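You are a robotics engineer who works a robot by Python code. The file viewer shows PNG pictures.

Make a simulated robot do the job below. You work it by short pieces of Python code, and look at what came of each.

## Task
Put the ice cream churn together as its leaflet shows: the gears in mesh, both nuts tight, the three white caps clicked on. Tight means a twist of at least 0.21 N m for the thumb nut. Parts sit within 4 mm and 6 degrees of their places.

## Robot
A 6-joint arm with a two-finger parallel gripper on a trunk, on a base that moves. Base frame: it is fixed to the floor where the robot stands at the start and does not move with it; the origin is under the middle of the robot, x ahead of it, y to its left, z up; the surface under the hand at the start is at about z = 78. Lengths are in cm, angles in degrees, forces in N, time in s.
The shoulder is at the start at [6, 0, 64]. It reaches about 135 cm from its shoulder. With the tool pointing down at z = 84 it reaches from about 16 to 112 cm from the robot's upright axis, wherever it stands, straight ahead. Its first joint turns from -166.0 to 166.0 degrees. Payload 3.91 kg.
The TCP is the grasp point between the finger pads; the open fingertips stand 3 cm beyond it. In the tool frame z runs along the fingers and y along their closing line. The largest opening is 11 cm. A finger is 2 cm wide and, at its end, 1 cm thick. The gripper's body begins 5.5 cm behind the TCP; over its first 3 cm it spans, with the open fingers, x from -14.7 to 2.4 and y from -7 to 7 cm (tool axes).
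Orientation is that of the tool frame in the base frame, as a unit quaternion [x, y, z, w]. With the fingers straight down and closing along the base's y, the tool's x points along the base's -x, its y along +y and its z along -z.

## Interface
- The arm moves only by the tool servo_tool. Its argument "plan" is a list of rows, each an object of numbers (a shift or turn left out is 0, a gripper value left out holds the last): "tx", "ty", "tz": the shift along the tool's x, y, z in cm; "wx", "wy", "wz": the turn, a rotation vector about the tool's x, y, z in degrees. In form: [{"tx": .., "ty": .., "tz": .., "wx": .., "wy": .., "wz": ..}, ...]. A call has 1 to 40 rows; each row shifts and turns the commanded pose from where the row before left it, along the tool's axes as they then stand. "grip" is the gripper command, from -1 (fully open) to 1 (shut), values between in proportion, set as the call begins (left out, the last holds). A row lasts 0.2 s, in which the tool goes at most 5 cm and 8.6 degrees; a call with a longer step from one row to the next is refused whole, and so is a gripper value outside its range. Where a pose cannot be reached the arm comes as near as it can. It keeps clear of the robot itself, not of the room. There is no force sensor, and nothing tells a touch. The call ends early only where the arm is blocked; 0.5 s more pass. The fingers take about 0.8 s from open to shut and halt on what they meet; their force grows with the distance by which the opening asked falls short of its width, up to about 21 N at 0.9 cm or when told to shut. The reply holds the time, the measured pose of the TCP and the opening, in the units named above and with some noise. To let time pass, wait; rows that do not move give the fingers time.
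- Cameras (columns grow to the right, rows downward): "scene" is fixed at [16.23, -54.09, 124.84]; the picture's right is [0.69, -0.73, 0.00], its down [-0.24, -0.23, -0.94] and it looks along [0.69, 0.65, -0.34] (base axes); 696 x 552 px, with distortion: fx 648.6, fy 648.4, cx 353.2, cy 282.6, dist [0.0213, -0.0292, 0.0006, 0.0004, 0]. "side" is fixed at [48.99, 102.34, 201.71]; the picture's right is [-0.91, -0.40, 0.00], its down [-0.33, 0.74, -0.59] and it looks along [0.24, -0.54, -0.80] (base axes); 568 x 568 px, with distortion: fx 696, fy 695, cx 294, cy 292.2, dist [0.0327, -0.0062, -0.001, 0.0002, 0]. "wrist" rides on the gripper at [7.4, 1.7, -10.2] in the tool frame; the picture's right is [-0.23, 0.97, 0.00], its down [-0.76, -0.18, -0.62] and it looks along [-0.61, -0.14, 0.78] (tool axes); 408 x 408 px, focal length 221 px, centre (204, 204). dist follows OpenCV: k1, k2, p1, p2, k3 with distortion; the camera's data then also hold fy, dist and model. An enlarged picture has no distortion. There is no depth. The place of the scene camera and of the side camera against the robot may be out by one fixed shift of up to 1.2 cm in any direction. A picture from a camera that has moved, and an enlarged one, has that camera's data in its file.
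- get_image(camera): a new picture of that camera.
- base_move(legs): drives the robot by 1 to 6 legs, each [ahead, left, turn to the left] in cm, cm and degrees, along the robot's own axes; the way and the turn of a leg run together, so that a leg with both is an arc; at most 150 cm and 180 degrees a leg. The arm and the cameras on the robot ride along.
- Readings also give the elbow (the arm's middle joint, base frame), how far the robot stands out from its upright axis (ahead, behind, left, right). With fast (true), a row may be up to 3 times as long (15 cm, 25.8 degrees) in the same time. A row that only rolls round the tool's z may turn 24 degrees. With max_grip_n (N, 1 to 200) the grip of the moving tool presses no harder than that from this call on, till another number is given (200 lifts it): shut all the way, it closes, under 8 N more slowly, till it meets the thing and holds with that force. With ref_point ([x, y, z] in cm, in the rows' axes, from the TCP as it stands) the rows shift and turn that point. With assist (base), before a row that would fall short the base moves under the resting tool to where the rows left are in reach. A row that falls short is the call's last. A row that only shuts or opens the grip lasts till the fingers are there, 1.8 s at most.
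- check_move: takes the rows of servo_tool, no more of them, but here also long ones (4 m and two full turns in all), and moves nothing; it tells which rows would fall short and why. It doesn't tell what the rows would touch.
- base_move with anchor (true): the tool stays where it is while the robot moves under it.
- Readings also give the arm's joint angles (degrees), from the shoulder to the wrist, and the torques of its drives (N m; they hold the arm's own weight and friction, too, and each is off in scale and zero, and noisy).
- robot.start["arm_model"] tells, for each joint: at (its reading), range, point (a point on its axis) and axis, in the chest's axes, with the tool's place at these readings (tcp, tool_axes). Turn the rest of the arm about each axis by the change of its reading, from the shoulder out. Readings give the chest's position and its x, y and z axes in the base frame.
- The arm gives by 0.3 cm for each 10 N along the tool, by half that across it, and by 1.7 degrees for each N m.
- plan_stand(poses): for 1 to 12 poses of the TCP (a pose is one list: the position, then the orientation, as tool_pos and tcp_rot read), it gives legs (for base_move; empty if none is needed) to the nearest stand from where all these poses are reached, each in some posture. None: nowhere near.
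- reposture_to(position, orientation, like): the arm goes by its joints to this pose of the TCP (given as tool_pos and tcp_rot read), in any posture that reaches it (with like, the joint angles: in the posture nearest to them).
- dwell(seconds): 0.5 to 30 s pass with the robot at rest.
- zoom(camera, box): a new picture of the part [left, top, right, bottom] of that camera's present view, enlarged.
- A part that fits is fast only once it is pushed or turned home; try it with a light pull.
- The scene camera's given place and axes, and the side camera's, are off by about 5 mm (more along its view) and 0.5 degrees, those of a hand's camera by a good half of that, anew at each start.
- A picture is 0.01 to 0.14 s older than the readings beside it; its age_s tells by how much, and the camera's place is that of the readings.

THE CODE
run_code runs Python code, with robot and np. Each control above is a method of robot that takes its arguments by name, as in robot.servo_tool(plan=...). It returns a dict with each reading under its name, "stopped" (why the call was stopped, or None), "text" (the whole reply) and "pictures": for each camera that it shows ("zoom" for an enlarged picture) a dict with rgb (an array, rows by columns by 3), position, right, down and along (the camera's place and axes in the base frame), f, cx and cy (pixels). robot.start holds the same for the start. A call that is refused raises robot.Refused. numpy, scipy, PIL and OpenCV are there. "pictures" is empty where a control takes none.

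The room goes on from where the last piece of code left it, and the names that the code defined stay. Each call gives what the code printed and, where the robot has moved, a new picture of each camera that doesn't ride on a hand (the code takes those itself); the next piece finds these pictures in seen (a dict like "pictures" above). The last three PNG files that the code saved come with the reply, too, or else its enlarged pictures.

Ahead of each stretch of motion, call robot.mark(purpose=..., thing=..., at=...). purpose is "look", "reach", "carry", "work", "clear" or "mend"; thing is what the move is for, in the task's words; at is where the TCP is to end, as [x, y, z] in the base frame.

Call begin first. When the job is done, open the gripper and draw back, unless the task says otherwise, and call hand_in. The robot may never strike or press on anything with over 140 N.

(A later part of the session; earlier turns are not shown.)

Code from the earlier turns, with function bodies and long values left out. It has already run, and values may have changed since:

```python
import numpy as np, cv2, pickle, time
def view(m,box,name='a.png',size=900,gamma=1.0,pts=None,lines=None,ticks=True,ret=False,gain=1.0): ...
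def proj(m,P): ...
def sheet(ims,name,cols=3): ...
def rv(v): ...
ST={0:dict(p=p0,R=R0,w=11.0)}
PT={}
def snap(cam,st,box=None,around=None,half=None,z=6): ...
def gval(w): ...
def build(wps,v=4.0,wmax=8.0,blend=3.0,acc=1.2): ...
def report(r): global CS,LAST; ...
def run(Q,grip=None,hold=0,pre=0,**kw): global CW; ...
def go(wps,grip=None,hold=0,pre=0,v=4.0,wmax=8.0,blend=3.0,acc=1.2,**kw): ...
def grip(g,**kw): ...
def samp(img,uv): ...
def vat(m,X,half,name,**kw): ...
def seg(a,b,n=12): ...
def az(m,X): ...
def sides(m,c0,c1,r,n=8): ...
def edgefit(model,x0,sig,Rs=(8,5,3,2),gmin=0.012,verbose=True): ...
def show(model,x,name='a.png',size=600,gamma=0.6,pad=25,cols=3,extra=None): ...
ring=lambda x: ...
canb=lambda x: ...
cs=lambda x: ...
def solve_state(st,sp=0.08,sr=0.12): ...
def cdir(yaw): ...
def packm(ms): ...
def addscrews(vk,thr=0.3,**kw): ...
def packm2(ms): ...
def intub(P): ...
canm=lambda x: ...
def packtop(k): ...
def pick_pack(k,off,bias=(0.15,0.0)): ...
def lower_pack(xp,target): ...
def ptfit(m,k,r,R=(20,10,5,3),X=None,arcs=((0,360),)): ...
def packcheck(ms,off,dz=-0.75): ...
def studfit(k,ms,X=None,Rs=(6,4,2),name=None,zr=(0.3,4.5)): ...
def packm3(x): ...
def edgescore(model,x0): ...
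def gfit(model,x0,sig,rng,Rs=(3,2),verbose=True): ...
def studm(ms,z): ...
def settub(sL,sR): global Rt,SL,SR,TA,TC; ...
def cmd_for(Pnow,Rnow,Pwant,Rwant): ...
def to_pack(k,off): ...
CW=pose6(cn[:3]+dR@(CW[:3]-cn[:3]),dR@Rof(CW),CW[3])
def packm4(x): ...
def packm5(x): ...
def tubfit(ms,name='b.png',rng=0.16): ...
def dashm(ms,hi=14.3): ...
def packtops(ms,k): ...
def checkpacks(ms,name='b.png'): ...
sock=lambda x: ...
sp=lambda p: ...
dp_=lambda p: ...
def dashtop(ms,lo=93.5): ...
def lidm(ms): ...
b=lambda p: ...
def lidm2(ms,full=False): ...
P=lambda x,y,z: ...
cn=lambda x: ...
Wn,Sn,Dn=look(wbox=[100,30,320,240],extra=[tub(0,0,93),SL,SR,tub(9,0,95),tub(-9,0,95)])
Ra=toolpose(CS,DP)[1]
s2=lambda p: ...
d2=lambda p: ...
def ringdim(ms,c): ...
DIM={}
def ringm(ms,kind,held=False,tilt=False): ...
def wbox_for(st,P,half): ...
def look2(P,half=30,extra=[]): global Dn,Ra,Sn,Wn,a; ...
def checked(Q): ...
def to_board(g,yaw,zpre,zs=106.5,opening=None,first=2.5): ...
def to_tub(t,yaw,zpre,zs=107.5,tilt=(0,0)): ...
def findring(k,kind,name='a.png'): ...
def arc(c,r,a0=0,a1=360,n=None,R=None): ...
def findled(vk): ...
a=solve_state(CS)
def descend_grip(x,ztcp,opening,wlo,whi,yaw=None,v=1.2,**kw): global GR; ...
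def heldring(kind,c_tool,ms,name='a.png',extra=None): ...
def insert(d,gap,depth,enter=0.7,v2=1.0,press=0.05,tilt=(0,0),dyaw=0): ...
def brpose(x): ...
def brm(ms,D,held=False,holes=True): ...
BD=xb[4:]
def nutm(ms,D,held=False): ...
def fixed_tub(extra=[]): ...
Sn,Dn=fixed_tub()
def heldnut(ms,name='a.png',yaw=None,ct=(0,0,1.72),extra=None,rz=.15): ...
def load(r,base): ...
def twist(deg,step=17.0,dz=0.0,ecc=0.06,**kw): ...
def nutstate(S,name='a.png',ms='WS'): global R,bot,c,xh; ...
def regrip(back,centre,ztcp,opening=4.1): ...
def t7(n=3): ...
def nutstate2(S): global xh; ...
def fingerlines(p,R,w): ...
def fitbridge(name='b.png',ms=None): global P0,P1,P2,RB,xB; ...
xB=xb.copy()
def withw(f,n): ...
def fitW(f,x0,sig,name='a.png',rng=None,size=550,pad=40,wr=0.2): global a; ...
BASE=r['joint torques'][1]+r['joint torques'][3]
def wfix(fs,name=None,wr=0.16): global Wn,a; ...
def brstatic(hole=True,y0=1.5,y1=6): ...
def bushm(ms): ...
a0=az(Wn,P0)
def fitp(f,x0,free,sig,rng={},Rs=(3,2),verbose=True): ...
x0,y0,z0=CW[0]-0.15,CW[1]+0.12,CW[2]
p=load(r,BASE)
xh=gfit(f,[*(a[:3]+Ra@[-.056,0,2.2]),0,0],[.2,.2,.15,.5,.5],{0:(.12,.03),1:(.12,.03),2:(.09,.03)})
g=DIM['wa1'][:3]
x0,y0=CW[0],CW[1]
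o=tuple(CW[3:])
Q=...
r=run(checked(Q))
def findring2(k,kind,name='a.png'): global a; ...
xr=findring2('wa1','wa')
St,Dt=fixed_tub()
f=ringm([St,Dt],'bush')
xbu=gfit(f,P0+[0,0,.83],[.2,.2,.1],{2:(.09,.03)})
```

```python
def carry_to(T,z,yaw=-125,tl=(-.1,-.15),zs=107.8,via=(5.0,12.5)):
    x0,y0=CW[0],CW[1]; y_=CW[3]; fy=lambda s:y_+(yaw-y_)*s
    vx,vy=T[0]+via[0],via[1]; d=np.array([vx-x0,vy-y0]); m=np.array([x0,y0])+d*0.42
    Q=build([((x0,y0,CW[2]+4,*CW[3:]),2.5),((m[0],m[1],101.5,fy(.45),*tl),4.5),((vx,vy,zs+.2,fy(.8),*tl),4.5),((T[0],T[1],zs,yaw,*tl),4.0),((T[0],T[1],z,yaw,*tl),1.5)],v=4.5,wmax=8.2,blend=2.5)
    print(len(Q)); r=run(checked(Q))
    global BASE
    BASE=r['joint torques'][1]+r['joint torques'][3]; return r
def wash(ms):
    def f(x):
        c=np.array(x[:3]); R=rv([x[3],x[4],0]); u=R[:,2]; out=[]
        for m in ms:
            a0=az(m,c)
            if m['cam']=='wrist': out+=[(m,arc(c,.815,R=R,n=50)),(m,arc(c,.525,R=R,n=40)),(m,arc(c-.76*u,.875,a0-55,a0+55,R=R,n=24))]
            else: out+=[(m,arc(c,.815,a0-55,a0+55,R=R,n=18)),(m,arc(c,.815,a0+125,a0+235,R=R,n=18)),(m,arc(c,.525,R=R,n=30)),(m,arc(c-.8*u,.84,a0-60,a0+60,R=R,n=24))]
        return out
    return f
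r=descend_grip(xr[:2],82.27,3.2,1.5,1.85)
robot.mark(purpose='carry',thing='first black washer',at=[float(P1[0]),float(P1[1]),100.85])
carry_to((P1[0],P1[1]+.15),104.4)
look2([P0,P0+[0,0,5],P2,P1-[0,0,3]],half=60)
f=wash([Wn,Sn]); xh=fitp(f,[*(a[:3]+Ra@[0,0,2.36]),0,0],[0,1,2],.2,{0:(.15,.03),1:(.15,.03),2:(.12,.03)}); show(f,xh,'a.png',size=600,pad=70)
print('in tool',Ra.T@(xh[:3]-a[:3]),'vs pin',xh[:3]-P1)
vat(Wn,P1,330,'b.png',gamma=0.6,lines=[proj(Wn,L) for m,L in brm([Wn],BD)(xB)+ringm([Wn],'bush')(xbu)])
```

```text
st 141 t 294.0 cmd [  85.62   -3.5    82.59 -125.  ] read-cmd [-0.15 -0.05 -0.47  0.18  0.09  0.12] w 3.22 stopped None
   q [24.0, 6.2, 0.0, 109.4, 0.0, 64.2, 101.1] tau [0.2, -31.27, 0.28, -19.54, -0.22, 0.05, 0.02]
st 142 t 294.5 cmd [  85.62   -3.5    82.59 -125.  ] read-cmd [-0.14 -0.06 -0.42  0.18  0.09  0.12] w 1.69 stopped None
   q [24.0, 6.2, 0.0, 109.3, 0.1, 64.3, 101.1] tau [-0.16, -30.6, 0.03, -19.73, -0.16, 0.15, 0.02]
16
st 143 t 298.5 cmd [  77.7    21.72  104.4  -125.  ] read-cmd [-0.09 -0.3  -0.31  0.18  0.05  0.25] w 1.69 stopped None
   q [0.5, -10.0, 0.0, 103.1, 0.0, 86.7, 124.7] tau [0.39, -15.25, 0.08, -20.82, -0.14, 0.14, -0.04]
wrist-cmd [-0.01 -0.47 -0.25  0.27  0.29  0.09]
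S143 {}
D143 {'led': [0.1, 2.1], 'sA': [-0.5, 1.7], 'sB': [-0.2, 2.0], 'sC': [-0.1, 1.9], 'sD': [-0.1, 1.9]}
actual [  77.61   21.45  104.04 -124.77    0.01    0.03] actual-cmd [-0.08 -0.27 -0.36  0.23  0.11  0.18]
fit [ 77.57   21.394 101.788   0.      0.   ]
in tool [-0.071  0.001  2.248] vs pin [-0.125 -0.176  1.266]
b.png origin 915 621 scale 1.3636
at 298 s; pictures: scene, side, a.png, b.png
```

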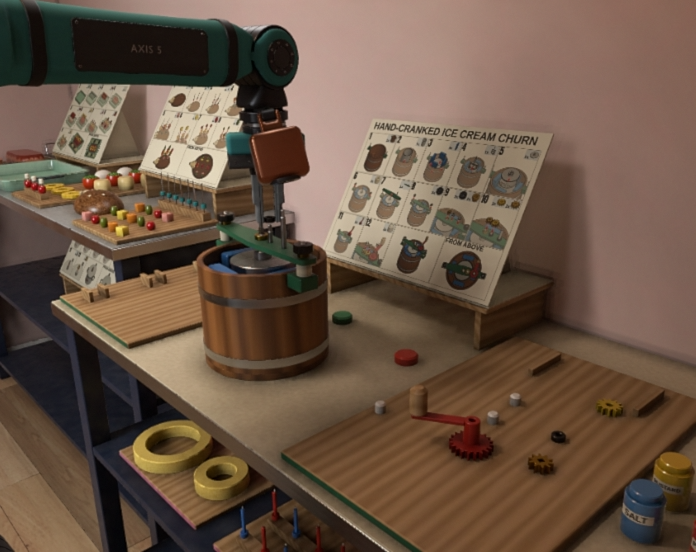

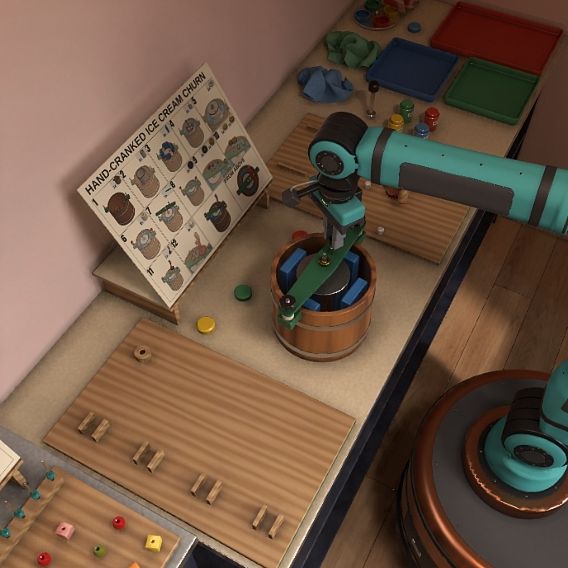

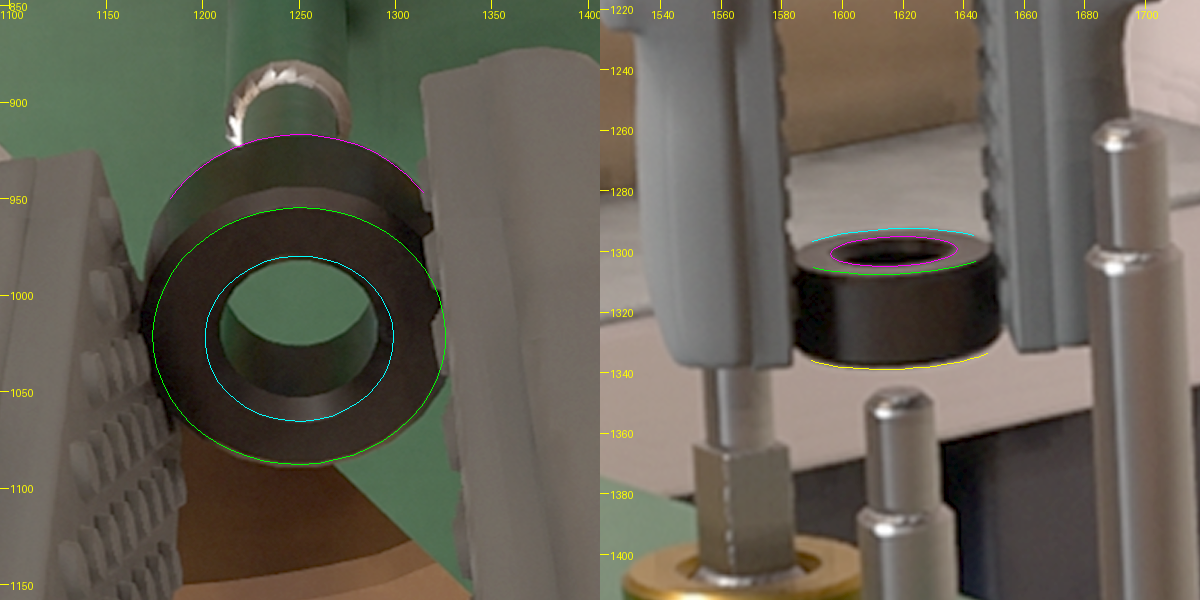

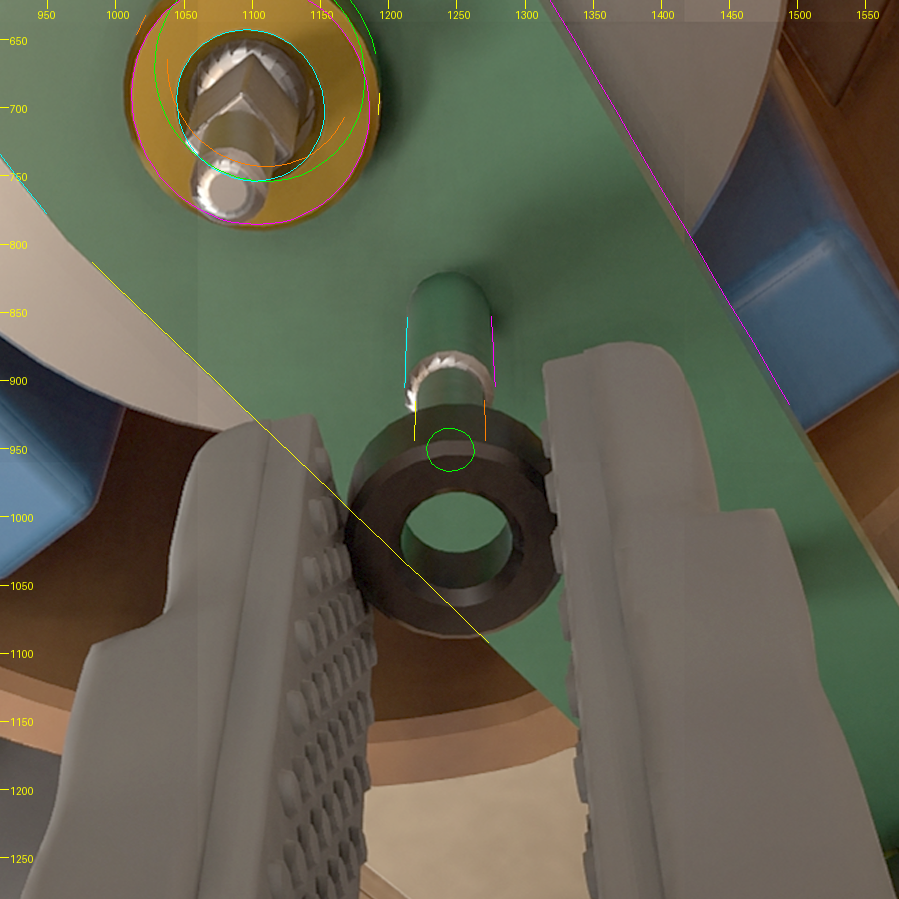

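```python
rows=[]
for k in sorted(ST):
    s=ST[k]; r=s.get('r')
    if r and 'tool_pos' in r and 'cmd' in s and k>=60:
        rows.append([k,*(np.array(r['tool_pos'])-np.array(s['cmd'])[:3]),*np.array(s['cmd'])[:4],*r['joint angles']])
rows=np.array(rows); e=rows[:,1:4]; dc=np.linalg.norm(np.diff(rows[:,4:7],axis=0),axis=1)
print(e.mean(0),e.std(0))
for lo,hi in ((0,.001),(.001,.8),(.8,4),(4,200)):
    m=(dc>=lo)&(dc<hi); A=e[:-1][m]-e.mean(0); B=e[1:][m]-e.mean(0)
    print(lo,hi,m.sum(),'diff sd',(B-A).std(0).round(3),'mean',(B-A).mean(0).round(3),'slope',((A*B).sum(0)/(A*A).sum(0)).round(2))
for r_,d in zip(rows[1:],dc):
    if r_[0]<84 : print(int(r_[0]),r_[1:4].round(2),r_[4:8].round(2),round(d,2))
```

```text
[ 0.019 -0.144 -0.095] [0.108 0.094 0.162]
0 0.001 30 diff sd [0.092 0.061 0.094] mean [ 0.004  0.003 -0.055] slope [0.68 0.81 0.63]
0.001 0.8 30 diff sd [0.067 0.067 0.121] mean [-0.008 -0.014  0.051] slope [0.69 0.54 0.72]
0.8 4 11 diff sd [0.072 0.13  0.125] mean [-0.037  0.035 -0.035] slope [0.56 0.26 1.03]
4 200 12 diff sd [0.115 0.145 0.15 ] mean [ 0.017 -0.033  0.014] slope [0.63 0.36 0.49]
61 [ 0.15 -0.08  0.21] [ 80.16  36.34 103.9  -10.  ] 70.21
62 [ 0.09 -0.07  0.07] [ 80.08  36.47 102.64 -10.  ] 1.27
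63 [ 0.07 -0.03  0.09] [ 80.08  36.47  98.44 -10.  ] 4.2
64 [ 0.07  0.02 -0.03] [ 80.08  36.47  98.44 -10.  ] 0.0
65 [-0.01  0.08  0.02] [101.51 -19.26  86.3  -94.3 ] 60.93
66 [ 0.04 -0.01 -0.11] [101.61 -19.34  82.92 -94.42] 3.38
67 [ 0.04 -0.01 -0.13] [101.61 -19.34  82.92 -94.42] 0.0
68 [ 0.14 -0.18  0.02] [  78.05   24.39  102.85 -100.06] 53.52
69 [0.13 0.04 0.09] [ 77.97  24.49 101.63 -99.9 ] 1.23
70 [ 0.03 -0.14  0.02] [ 77.97  24.49  99.29 -99.9 ] 2.34
71 [-0.03 -0.17  0.02] [ 78.09  24.47  99.29 -99.9 ] 0.12
72 [-0.07 -0.16  0.04] [ 78.09  24.47  99.29 -99.9 ] 0.0
73 [-0.01 -0.36 -0.14] [ 86.32 -19.83  85.8   54.54] 47.03
74 [-0.02 -0.21 -0.14] [ 86.29 -19.63  82.99  54.38] 2.81
75 [-0.06 -0.16 -0.13] [ 86.29 -19.63  82.99  54.38] 0.0
76 [ 0.12 -0.06 -0.07] [ 75.91  12.38 103.9  155.  ] 39.62
77 [ 0.1  -0.05  0.16] [ 75.87  12.48 103.15 155.  ] 0.76
78 [-0.12 -0.04  0.07] [ 75.87  12.48 102.65 155.  ] 0.5
79 [ 0.11 -0.04 -0.01] [ 75.87  12.48 102.15 155.  ] 0.5
80 [ 0.11 -0.13  0.09] [ 75.87  12.48 101.65 155.  ] 0.5
81 [ 0.11 -0.13  0.42] [ 75.87  12.48 101.32 155.  ] 0.33
82 [ 0.1  -0.09  0.35] [ 75.97  12.49 101.32  35.  ] 0.1
83 [ 0.09 -0.14  0.19] [  75.86   12.46  101.44 -177.  ] 0.17
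at 298 s; pictures: none, as the robot has not moved
```

```python
def corr(off,k=0.25): return -np.array(off[:2])-k*(np.array([0.02,-0.15])-(a-CW)[:2])
def lower(d,gap,mid,depth,v1=0.4,v2=0.6,lim=4.0,o=None):
    x0,y0,z0=CW[0]+d[0],CW[1]+d[1],CW[2]; o=tuple(CW[3:]) if o is None else o
    r=go([((x0,y0,z0-0.4*gap,*o),0.25),((x0,y0,z0-mid,*o),v1)],blend=0.08); p=load(r,BASE); print('push %.1f'%p)
    if p<lim and r['stopped'] is None and depth>mid:
        r=go([((x0,y0,z0-depth,*o),v2)]); print('push %.1f'%load(r,BASE))
    return r
WT=Ra.T@(xh[:3]-a[:3])
r=lower(corr(xh[:3]-P1),0.47,2.0,3.36)
look2([P0,P0+[0,0,5],P2,P1-[0,0,3]],half=60)
f=wash([Wn,Sn]); xh=fitp(f,[*(a[:3]+Ra@WT),0,0],[0,1,2],.2,{0:(.15,.03),1:(.15,.03),2:(.12,.03)}); show(f,xh,'a.png',size=600,pad=70)
print('in tool',Ra.T@(xh[:3]-a[:3]),'vs pin',xh[:3]-P1,'above seat',xh[2]-P0[2]-.81)
```

```text
st 144 t 300.0 cmd [  77.79   21.87  102.4  -125.  ] read-cmd [ 0.01 -0.42 -0.31  0.18  0.25  0.1 ] w 1.69 stopped None
   q [0.4, -9.8, 0.0, 105.1, 0.1, 84.6, 124.7] tau [1.35, -14.82, 0.61, -20.65, -0.75, -0.05, 0.05]
push 0.6
st 145 t 301.0 cmd [  77.79   21.87  101.04 -125.  ] read-cmd [-0.04 -0.26 -0.13  0.18  0.15  0.3 ] w 1.69 stopped None
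   q [0.3, -9.7, 0.0, 106.3, 0.0, 83.4, 124.8] tau [-0.24, -14.24, 0.34, -21.36, -0.57, -0.67, 0.19]
push 0.5
wrist-cmd [ 0.08 -0.36 -0.37  0.26  0.29  0.26]
S145 {}
D145 {'led': [-2.0, 3.7], 'sA': [-2.0, 3.6], 'sB': [-2.1, 3.7], 'sC': [-2.1, 3.5], 'sD': [-2.1, 3.4]}
actual [  77.8    21.64  100.76 -124.79    0.08    0.14] actual-cmd [ 0.01 -0.22 -0.28  0.21  0.18  0.29]
fit [77.744 21.582 98.485  0.     0.   ]
in tool [-0.084 -0.004  2.28 ] vs pin [ 0.048  0.013 -2.037] above seat 0.0432819796740227
at 301 s; pictures: scene, side, a.png
```

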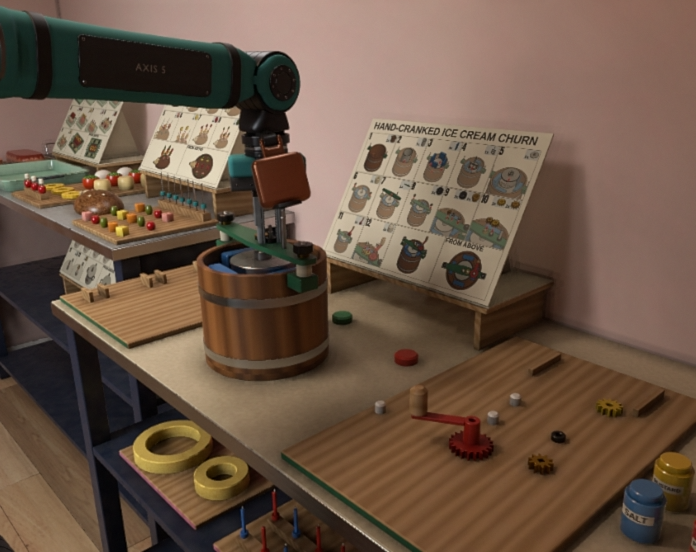

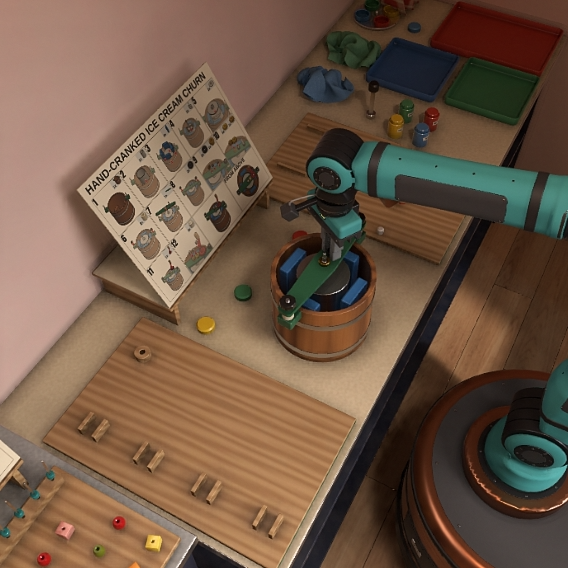

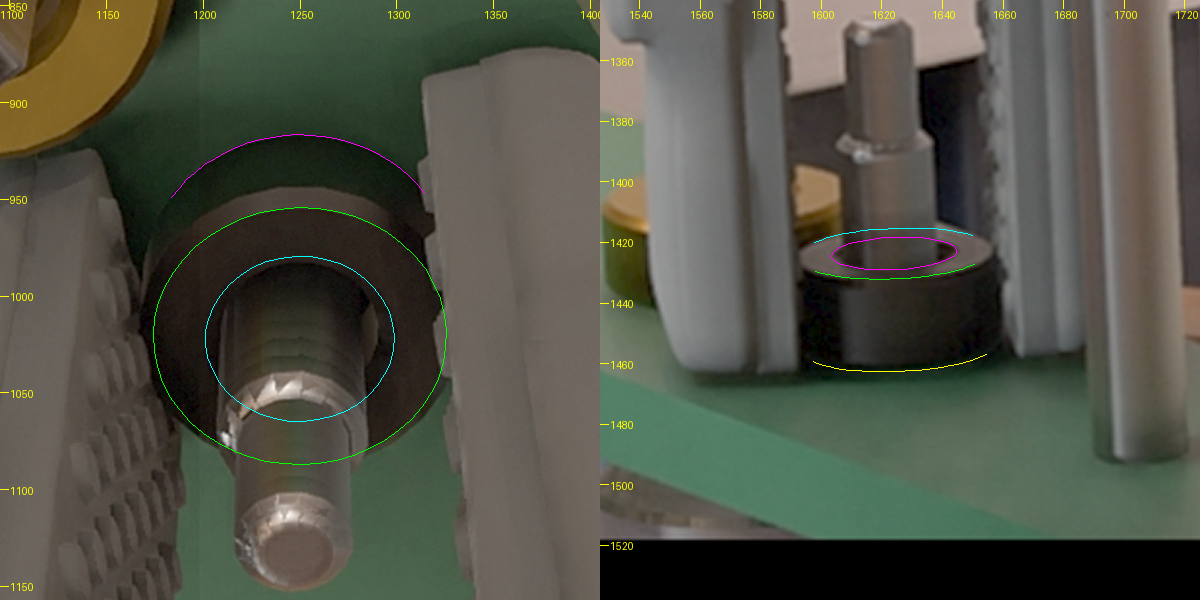

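```python
def leave_to(g,zpre,yaw=-125,ztop=107.0,tl=(-.15,-.15),opening=None):
    x0,y0=CW[0],CW[1]; o=tuple(CW[3:]); y_=CW[3]; fy=lambda s:y_+(yaw-y_)*s
    p1=np.array([x0+3.5,min(y0-4,15)]); G=np.array([g[0]-.02,g[1]+.15]); 
    m=p1+(G-p1)*min(1,(p1[1]-4)/(p1[1]-G[1]))
    Q=build([((x0,y0,ztop,*o),2.2),((*p1,ztop+.8,fy(.15),*tl),4.0),((*m,104,fy(.4),*tl),4.5),((*G,zpre+5.5,yaw,*tl),4.5),((*G,zpre,yaw,*tl),2.2)],v=4.5,wmax=8.2,blend=2.0)
    print(len(Q)); return run(checked(Q))
robot.mark(purpose='clear',thing='first black washer',at=[float(P1[0]),float(P1[1]),107.0])
grip(gval(3.0))
g=DIM['wa2'][:3]
robot.mark(purpose='reach',thing='second black washer',at=[float(g[0]),float(g[1]),82.27])
leave_to(g,84.1)
xr=findring2('wa2','wa')
St,Dt=fixed_tub(); 
def brpins(ms):
    f=brm(ms,BD,holes=False); return f
xB=fitp(brpins([St,Dt]),xB,[0,1,3],[.2,.2,.5],{0:(.12,.04),1:(.12,.04),3:(.3,.3)})
def setB():
    global P0,P1,P2,RB
    c,RB=brpose(xB); P0=c; P1=c+RB@[0,-2.75,BD[3]]; P2=c+RB@[0,-6.75,BD[4]]; print(P0,P1,P2)
xB[2]=97.64; xB[4:]=0; setB()
f=wash([St,Dt]); xw1=fitp(f,[P1[0],P1[1],98.45,0,0],[0,1,2],.2,{2:(.09,.03)}); show(lambda x:f(xw1)+brpins([St,Dt])(xB),None,'b.png',size=900,pad=30,cols=2)
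```

```text
st 146 t 301.6 cmd [  77.79   21.87  101.04 -125.  ] read-cmd [ 0.06 -0.34 -0.18  0.18 -0.16  0.15] w 3.0 stopped None
   q [0.2, -9.8, 0.0, 106.4, -0.3, 83.2, 125.0] tau [-0.4, -15.98, 0.46, -20.32, -0.34, 0.1, 0.11]
20
st 147 t 306.5 cmd [  84.7   -23.94   84.1  -125.  ] read-cmd [ 0.19 -0.27 -0.33  0.18  0.1   0.25] w 3.0 stopped None
   q [39.3, 15.0, 0.0, 96.2, 0.0, 68.6, 85.8] tau [-0.49, -40.68, 0.12, -20.27, -0.3, 0.23, 0.11]
wrist-cmd [ 0.33 -0.42 -0.54  0.26  0.23  0.03]
S147 {}
D147 {'led': [-0.9, 2.1], 'sA': [-1.1, 2.2], 'sB': [-0.9, 2.2], 'sC': [-0.9, 2.2], 'sD': [-0.6, 2.5]}
actual [  84.93  -24.21   83.65 -124.78   -0.02    0.02] actual-cmd [ 0.23 -0.27 -0.45  0.22  0.13  0.17]
fit [ 84.732 -24.091  79.912]
hand shift [0. 0.] a-cmd [ 0.23 -0.27 -0.45  0.22  0.13  0.17]
vs start [ 0.011 -0.     0.   ]
fit [78.174 24.276 97.631 -9.913 -0.087 -0.059]
[78.174 24.276 97.64 ] [ 77.701  21.567 100.527] [ 77.012  17.627 103.514]
fit [77.737 21.555 98.445  0.     0.   ]
at 307 s; pictures: scene, side, a.png, b.png
```

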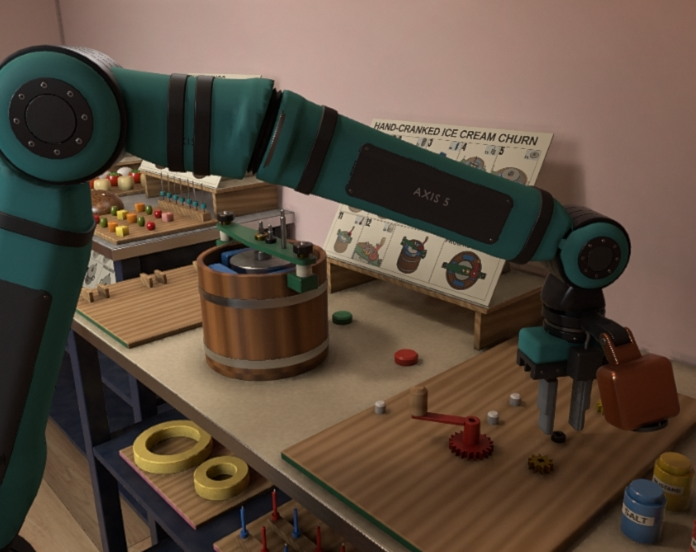

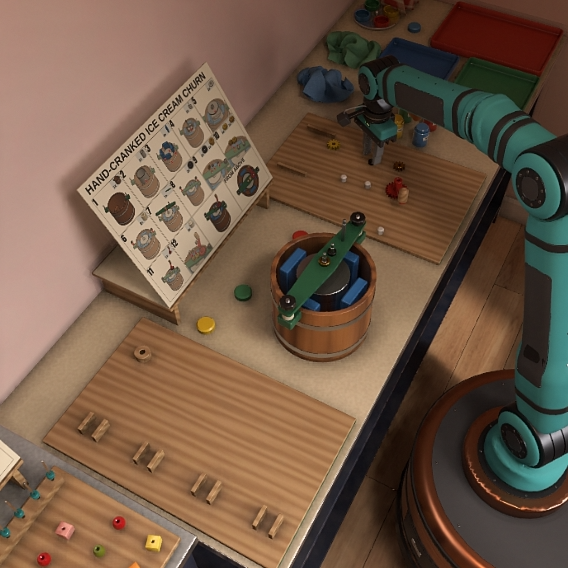

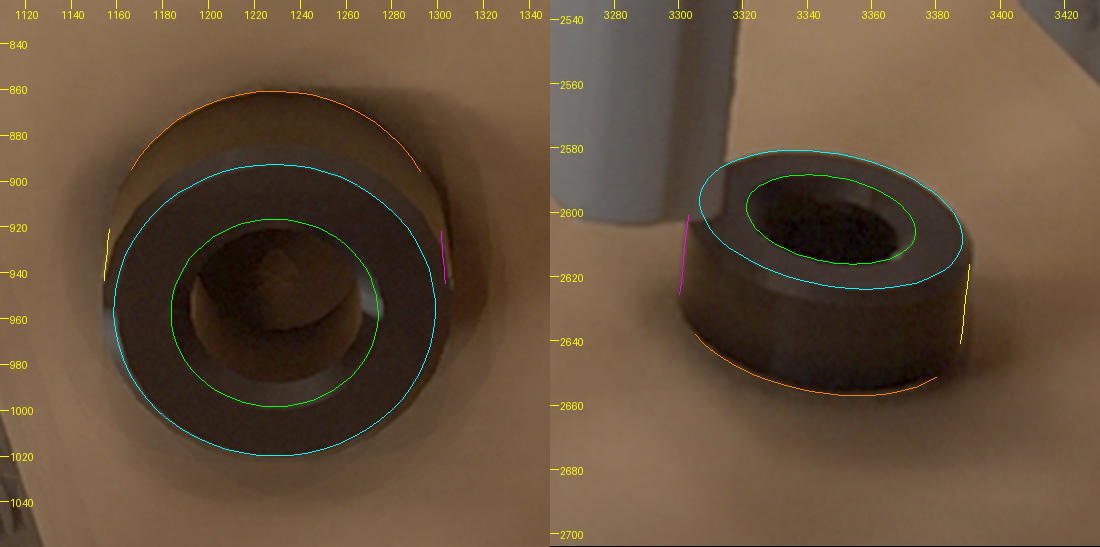

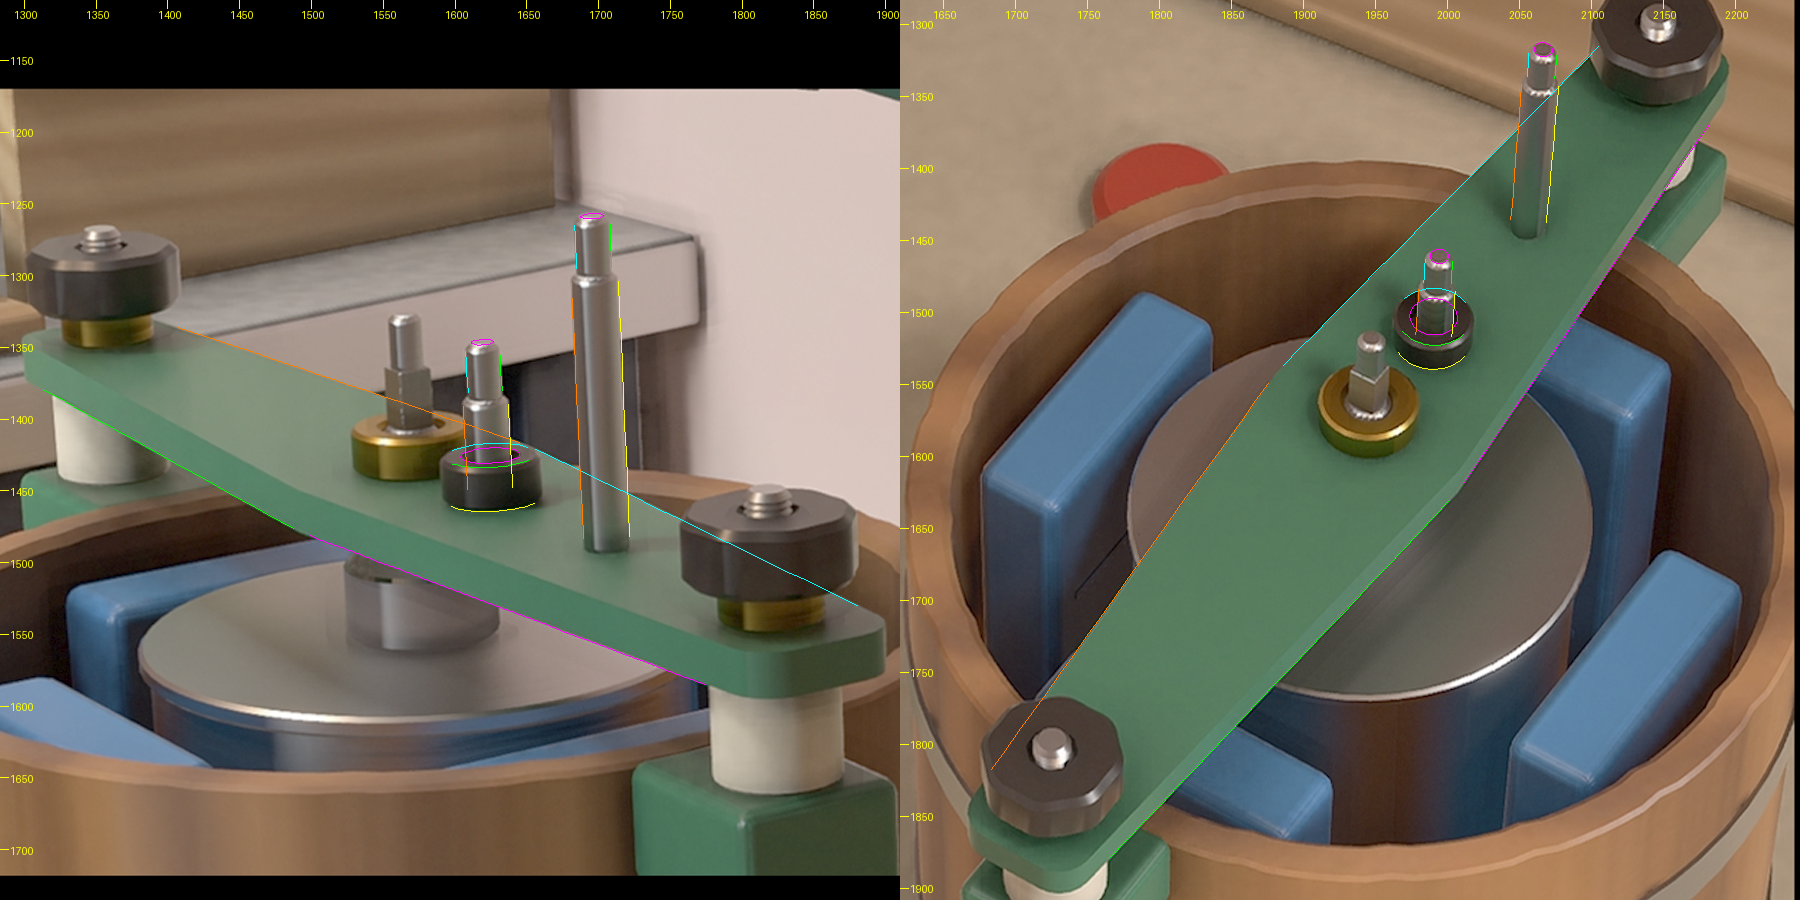

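```python
Wg=snap('wrist',CS); view(Wg,[0,0,2448,2448],'c.png',size=1000,gamma=0.7); Wg=dict(Wg)
r=descend_grip(xr[:2],82.3,3.0,1.5,1.85)
robot.mark(purpose='carry',thing='second black washer',at=[float(P2[0]),float(P2[1]),100.8])
carry_to((P2[0],P2[1]+.2),107.45,zs=109.3,via=(3.5,9.0))
look2([P0,P2+[0,0,3],P2,P2-[0,0,6]],half=60)
f=wash([Wn,Sn]); xh=fitp(f,[*(a[:3]+Ra@[0,0,2.33]),0,0],[0,1,2],.2,{0:(.15,.03),1:(.15,.03),2:(.15,.03)}); show(f,xh,'a.png',size=600,pad=70)
print('in tool',Ra.T@(xh[:3]-a[:3]),'vs pin',xh[:3]-P2)
vat(Wn,P2-[0,0,4],380,'b.png',gamma=0.6,lines=[proj(Wn,L) for m,L in ringm([Wn],'bush')(xbu)+wash([Wn])(xw1)]+[proj(Wn,L) for L in sides(Wn,P2-[0,0,5.8],P2-[0,0,1.1],.4)])
```

```text
c.png origin 0 0 scale 0.4085
st 148 t 307.5 cmd [  84.51  -23.82   82.75 -125.  ] read-cmd [ 0.25 -0.09 -0.31  0.18  0.08  0.27] w 3.0 stopped None
   q [39.1, 15.1, 0.0, 97.6, 0.0, 67.1, 86.0] tau [0.01, -40.72, 0.05, -20.39, -0.31, 0.01, 0.13]
st 149 t 308.5 cmd [  84.51  -23.82   82.75 -125.  ] read-cmd [ 0.15 -0.08 -0.33  0.18  0.08  0.27] w 1.7 stopped None
   q [39.2, 15.1, 0.0, 97.5, 0.0, 67.2, 85.9] tau [-0.89, -39.59, 0.5, -19.39, -0.18, 0.06, 0.11]
18
st 150 t 313.1 cmd [  77.01   17.83  107.45 -125.  ] read-cmd [ 0.08 -0.31 -0.36  0.18  0.05  0.25] w 1.7 stopped None
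   q [5.1, -10.1, 0.0, 100.2, -0.1, 89.8, 120.0] tau [-0.62, -16.09, 1.0, -20.35, -0.31, 0.35, 0.12]
wrist-cmd [ 0.26 -0.44 -0.65  0.2   0.14  0.16]
S150 {}
D150 {'led': [-1.1, 3.9], 'sA': [-1.3, 3.4], 'sB': [-1.3, 3.5], 'sC': [-1.4, 3.2], 'sD': [-1.2, 3.5]}
actual [  77.13   17.52  106.94 -124.8    -0.03    0.06] actual-cmd [ 0.11 -0.31 -0.51  0.2   0.07  0.21]
fit [ 77.04   17.399 104.478   0.      0.   ]
in tool [-0.147 -0.001  2.458] vs pin [ 0.028 -0.228  0.963]
b.png origin 854 449 scale 1.1842
at 313 s; pictures: scene, side, c.png, a.png, b.png
```

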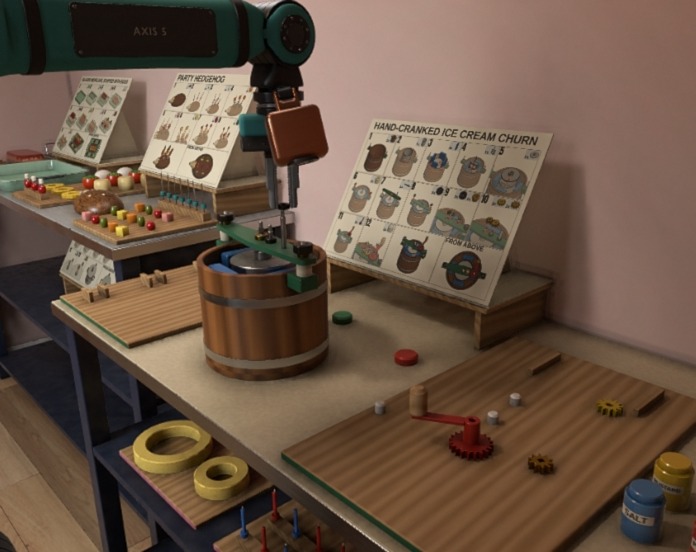

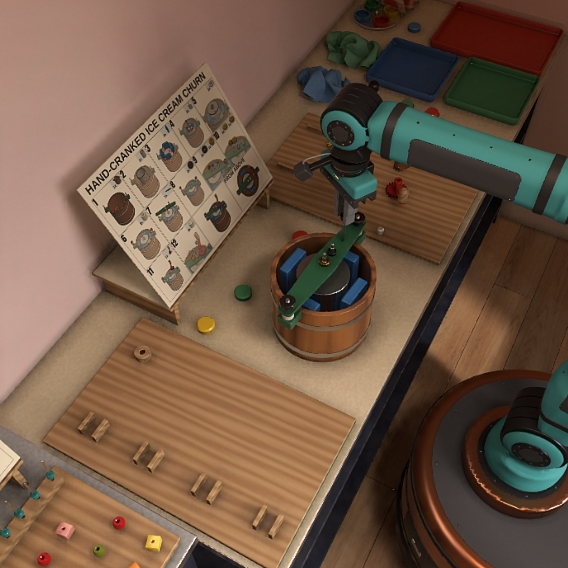

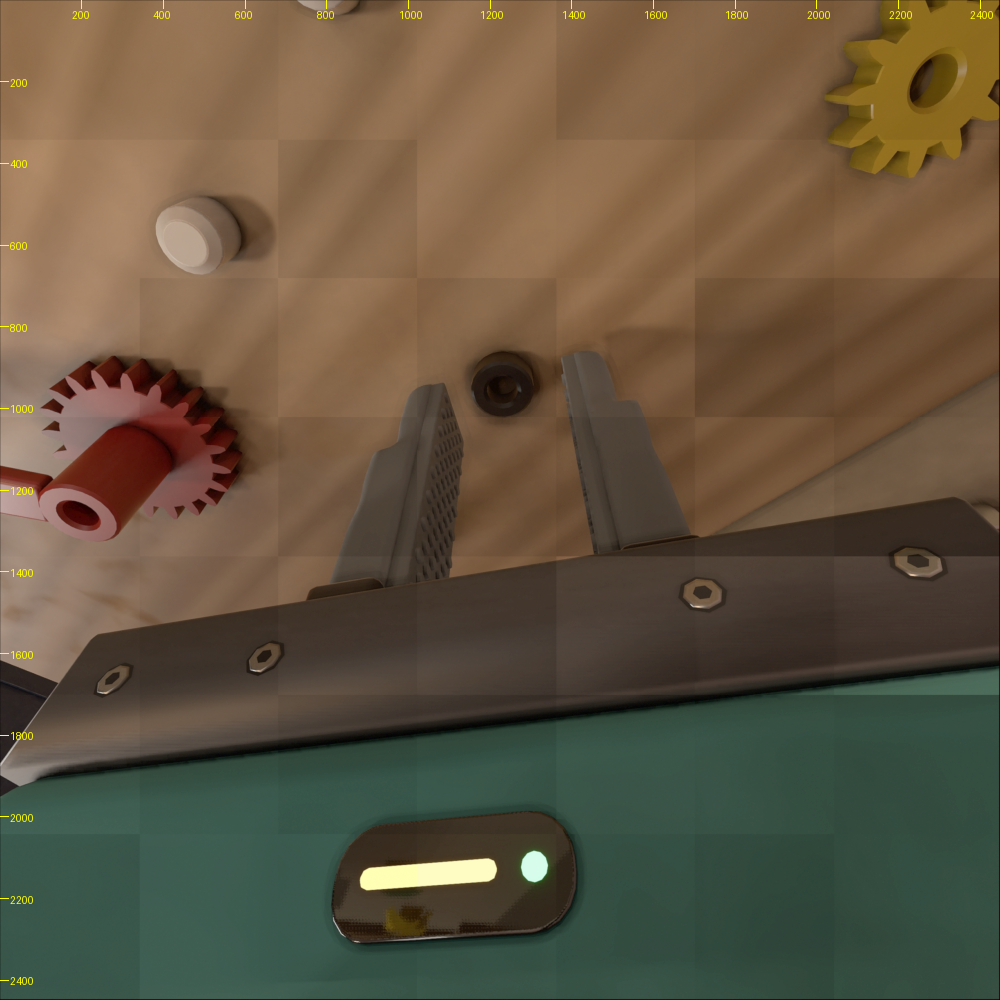

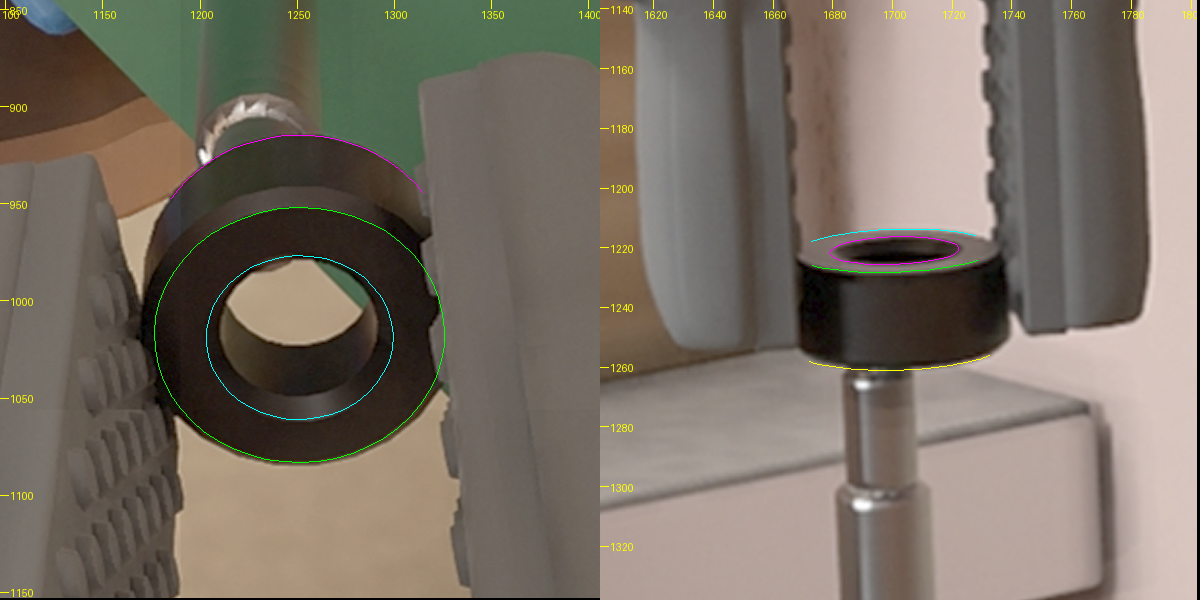

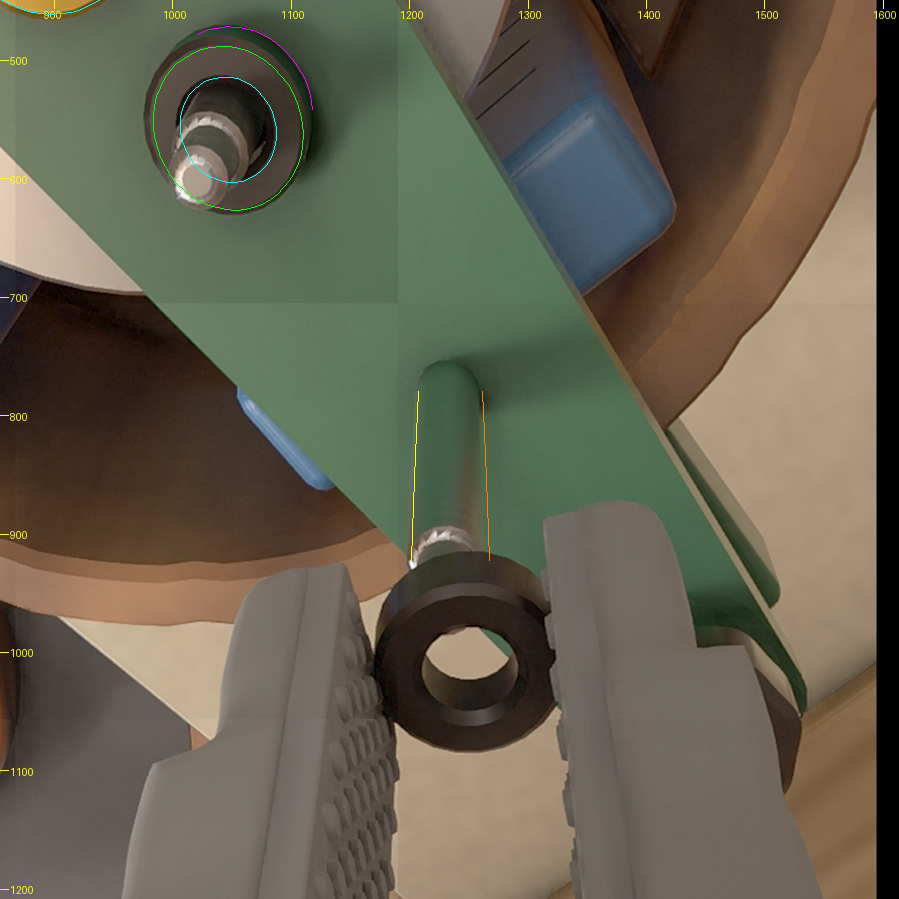

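```python
WT=Ra.T@(xh[:3]-a[:3])
r=lower(corr(xh[:3]-P2,k=0.2),0.1,1.9,6.0,v2=0.8)
look2([P0,P2+[0,0,1],P2,P2-[0,0,6]],half=60)
f=wash([Wn,Sn]); xh=fitp(f,[*(a[:3]+Ra@WT),0,0],[0,1,2],.2,{0:(.15,.03),1:(.15,.03),2:(.12,.03)}); show(f,xh,'a.png',size=600,pad=70)
print('in tool',Ra.T@(xh[:3]-a[:3]),'vs pin',xh[:3]-P2,'above seat',xh[2]-P0[2]-.81)
```

```text
st 151 t 314.9 cmd [  77.     18.02  105.55 -125.  ] read-cmd [ 0.02 -0.38 -0.39  0.28  0.15  0.05] w 1.7 stopped None
   q [5.0, -10.3, 0.0, 102.3, 0.1, 87.9, 120.1] tau [0.58, -15.79, 0.41, -20.4, -0.85, 0.49, 0.14]
push 0.2
st 152 t 316.4 cmd [  77.     18.02  101.45 -125.  ] read-cmd [ 0.09 -0.35 -0.2   0.18  0.05  0.25] w 1.7 stopped None
   q [4.8, -10.3, 0.0, 106.5, 0.0, 83.8, 120.2] tau [0.04, -15.21, 0.84, -20.61, -0.47, 0.33, 0.06]
push 0.6
wrist-cmd [ 0.09 -0.34 -0.29  0.31  0.1   0.23]
S152 {}
D152 {'led': [0.0, 4.1], 'sA': [-0.0, 4.3], 'sB': [-0.1, 4.2], 'sC': [0.1, 3.9], 'sD': [0.2, 3.8]}
actual [  77.06   17.73  101.15 -124.75   -0.04    0.1 ] actual-cmd [ 0.06 -0.29 -0.3   0.25  0.06  0.25]
fit [76.946 17.56  98.724  0.     0.   ]
in tool [-0.203  0.006  2.427] vs pin [-0.067 -0.067 -4.79 ] above seat 0.27363512175989735
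at 316 s; pictures: scene, side, a.png
```

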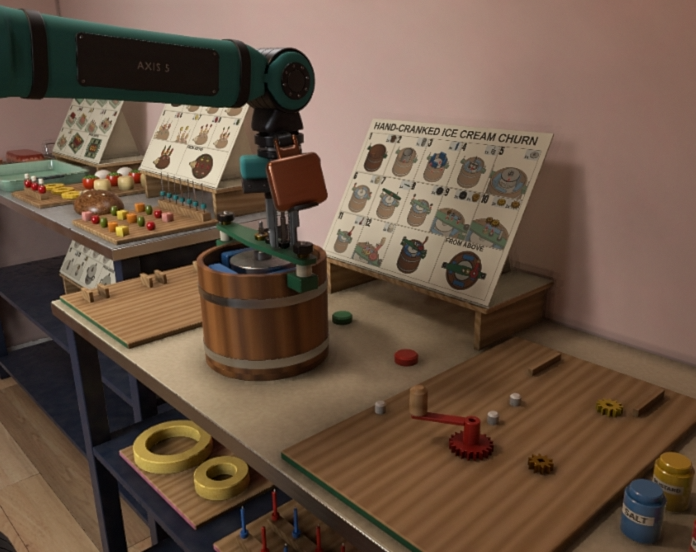

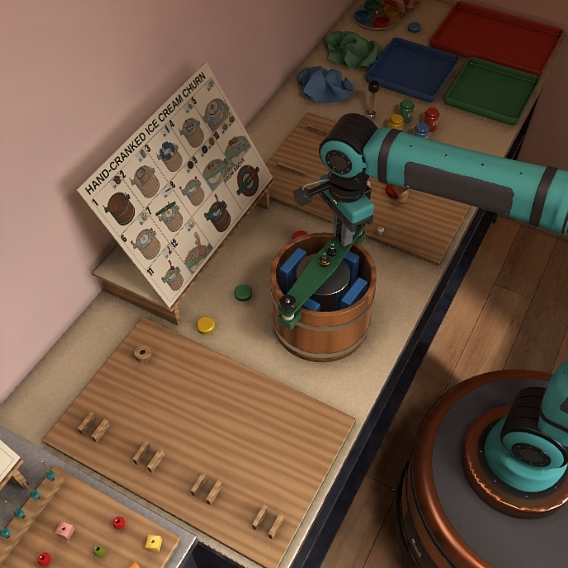

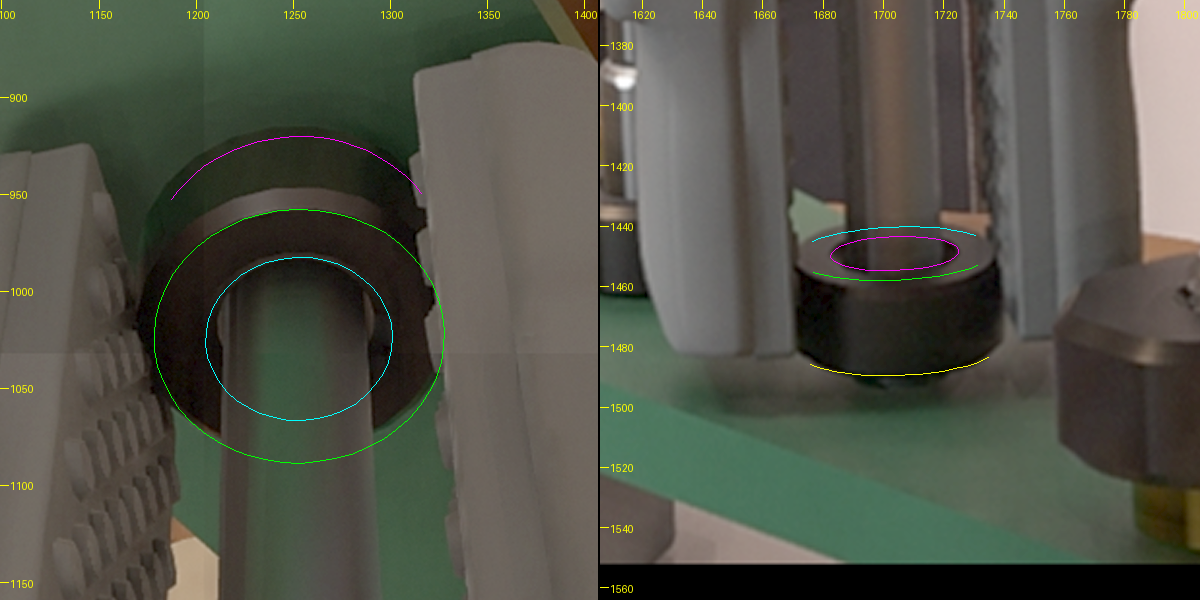

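```python
Sg=snap('scene',CS,around=[PT['gS'],PT['gY'],PT['crank'],PT['knob'],PT['crank']-[0,0,4],PT['cap1'],PT['cap3']],half=150); Sg=dict(Sg); Sg['rgb']=Sg['rgb'].copy()
Dg=snap('side',CS,around=[PT['gS'],PT['gY'],PT['crank'],PT['knob'],PT['crank']-[0,0,4],PT['cap1'],PT['cap3']],half=80); Dg=dict(Dg); Dg['rgb']=Dg['rgb'].copy()
ims=[vat(m,PT[k]-[0,0,.4],h,'x.png',size=600,gamma=0.55,ret=True) for m,h in ((Sg,100),(Dg,55)) for k in ('gS','gY')]
sheet(ims,'a.png',2)
ims=[vat(Sg,PT['crank']+[-1,2,0],270,'x.png',size=900,gamma=0.55,ret=True),vat(Dg,PT['crank']+[-1,2,0],130,'x.png',size=900,gamma=0.55,ret=True)]
sheet(ims,'b.png',2)
ims=[view(Wg,[1980,0,2448,468],size=800,gamma=0.6,ret=True),view(Wg,[0,800,620,1420],size=800,gamma=0.6,ret=True)]; sheet(ims,'c.png',2)
```

```text
at 316 s; pictures: a.png, b.png, c.png
```

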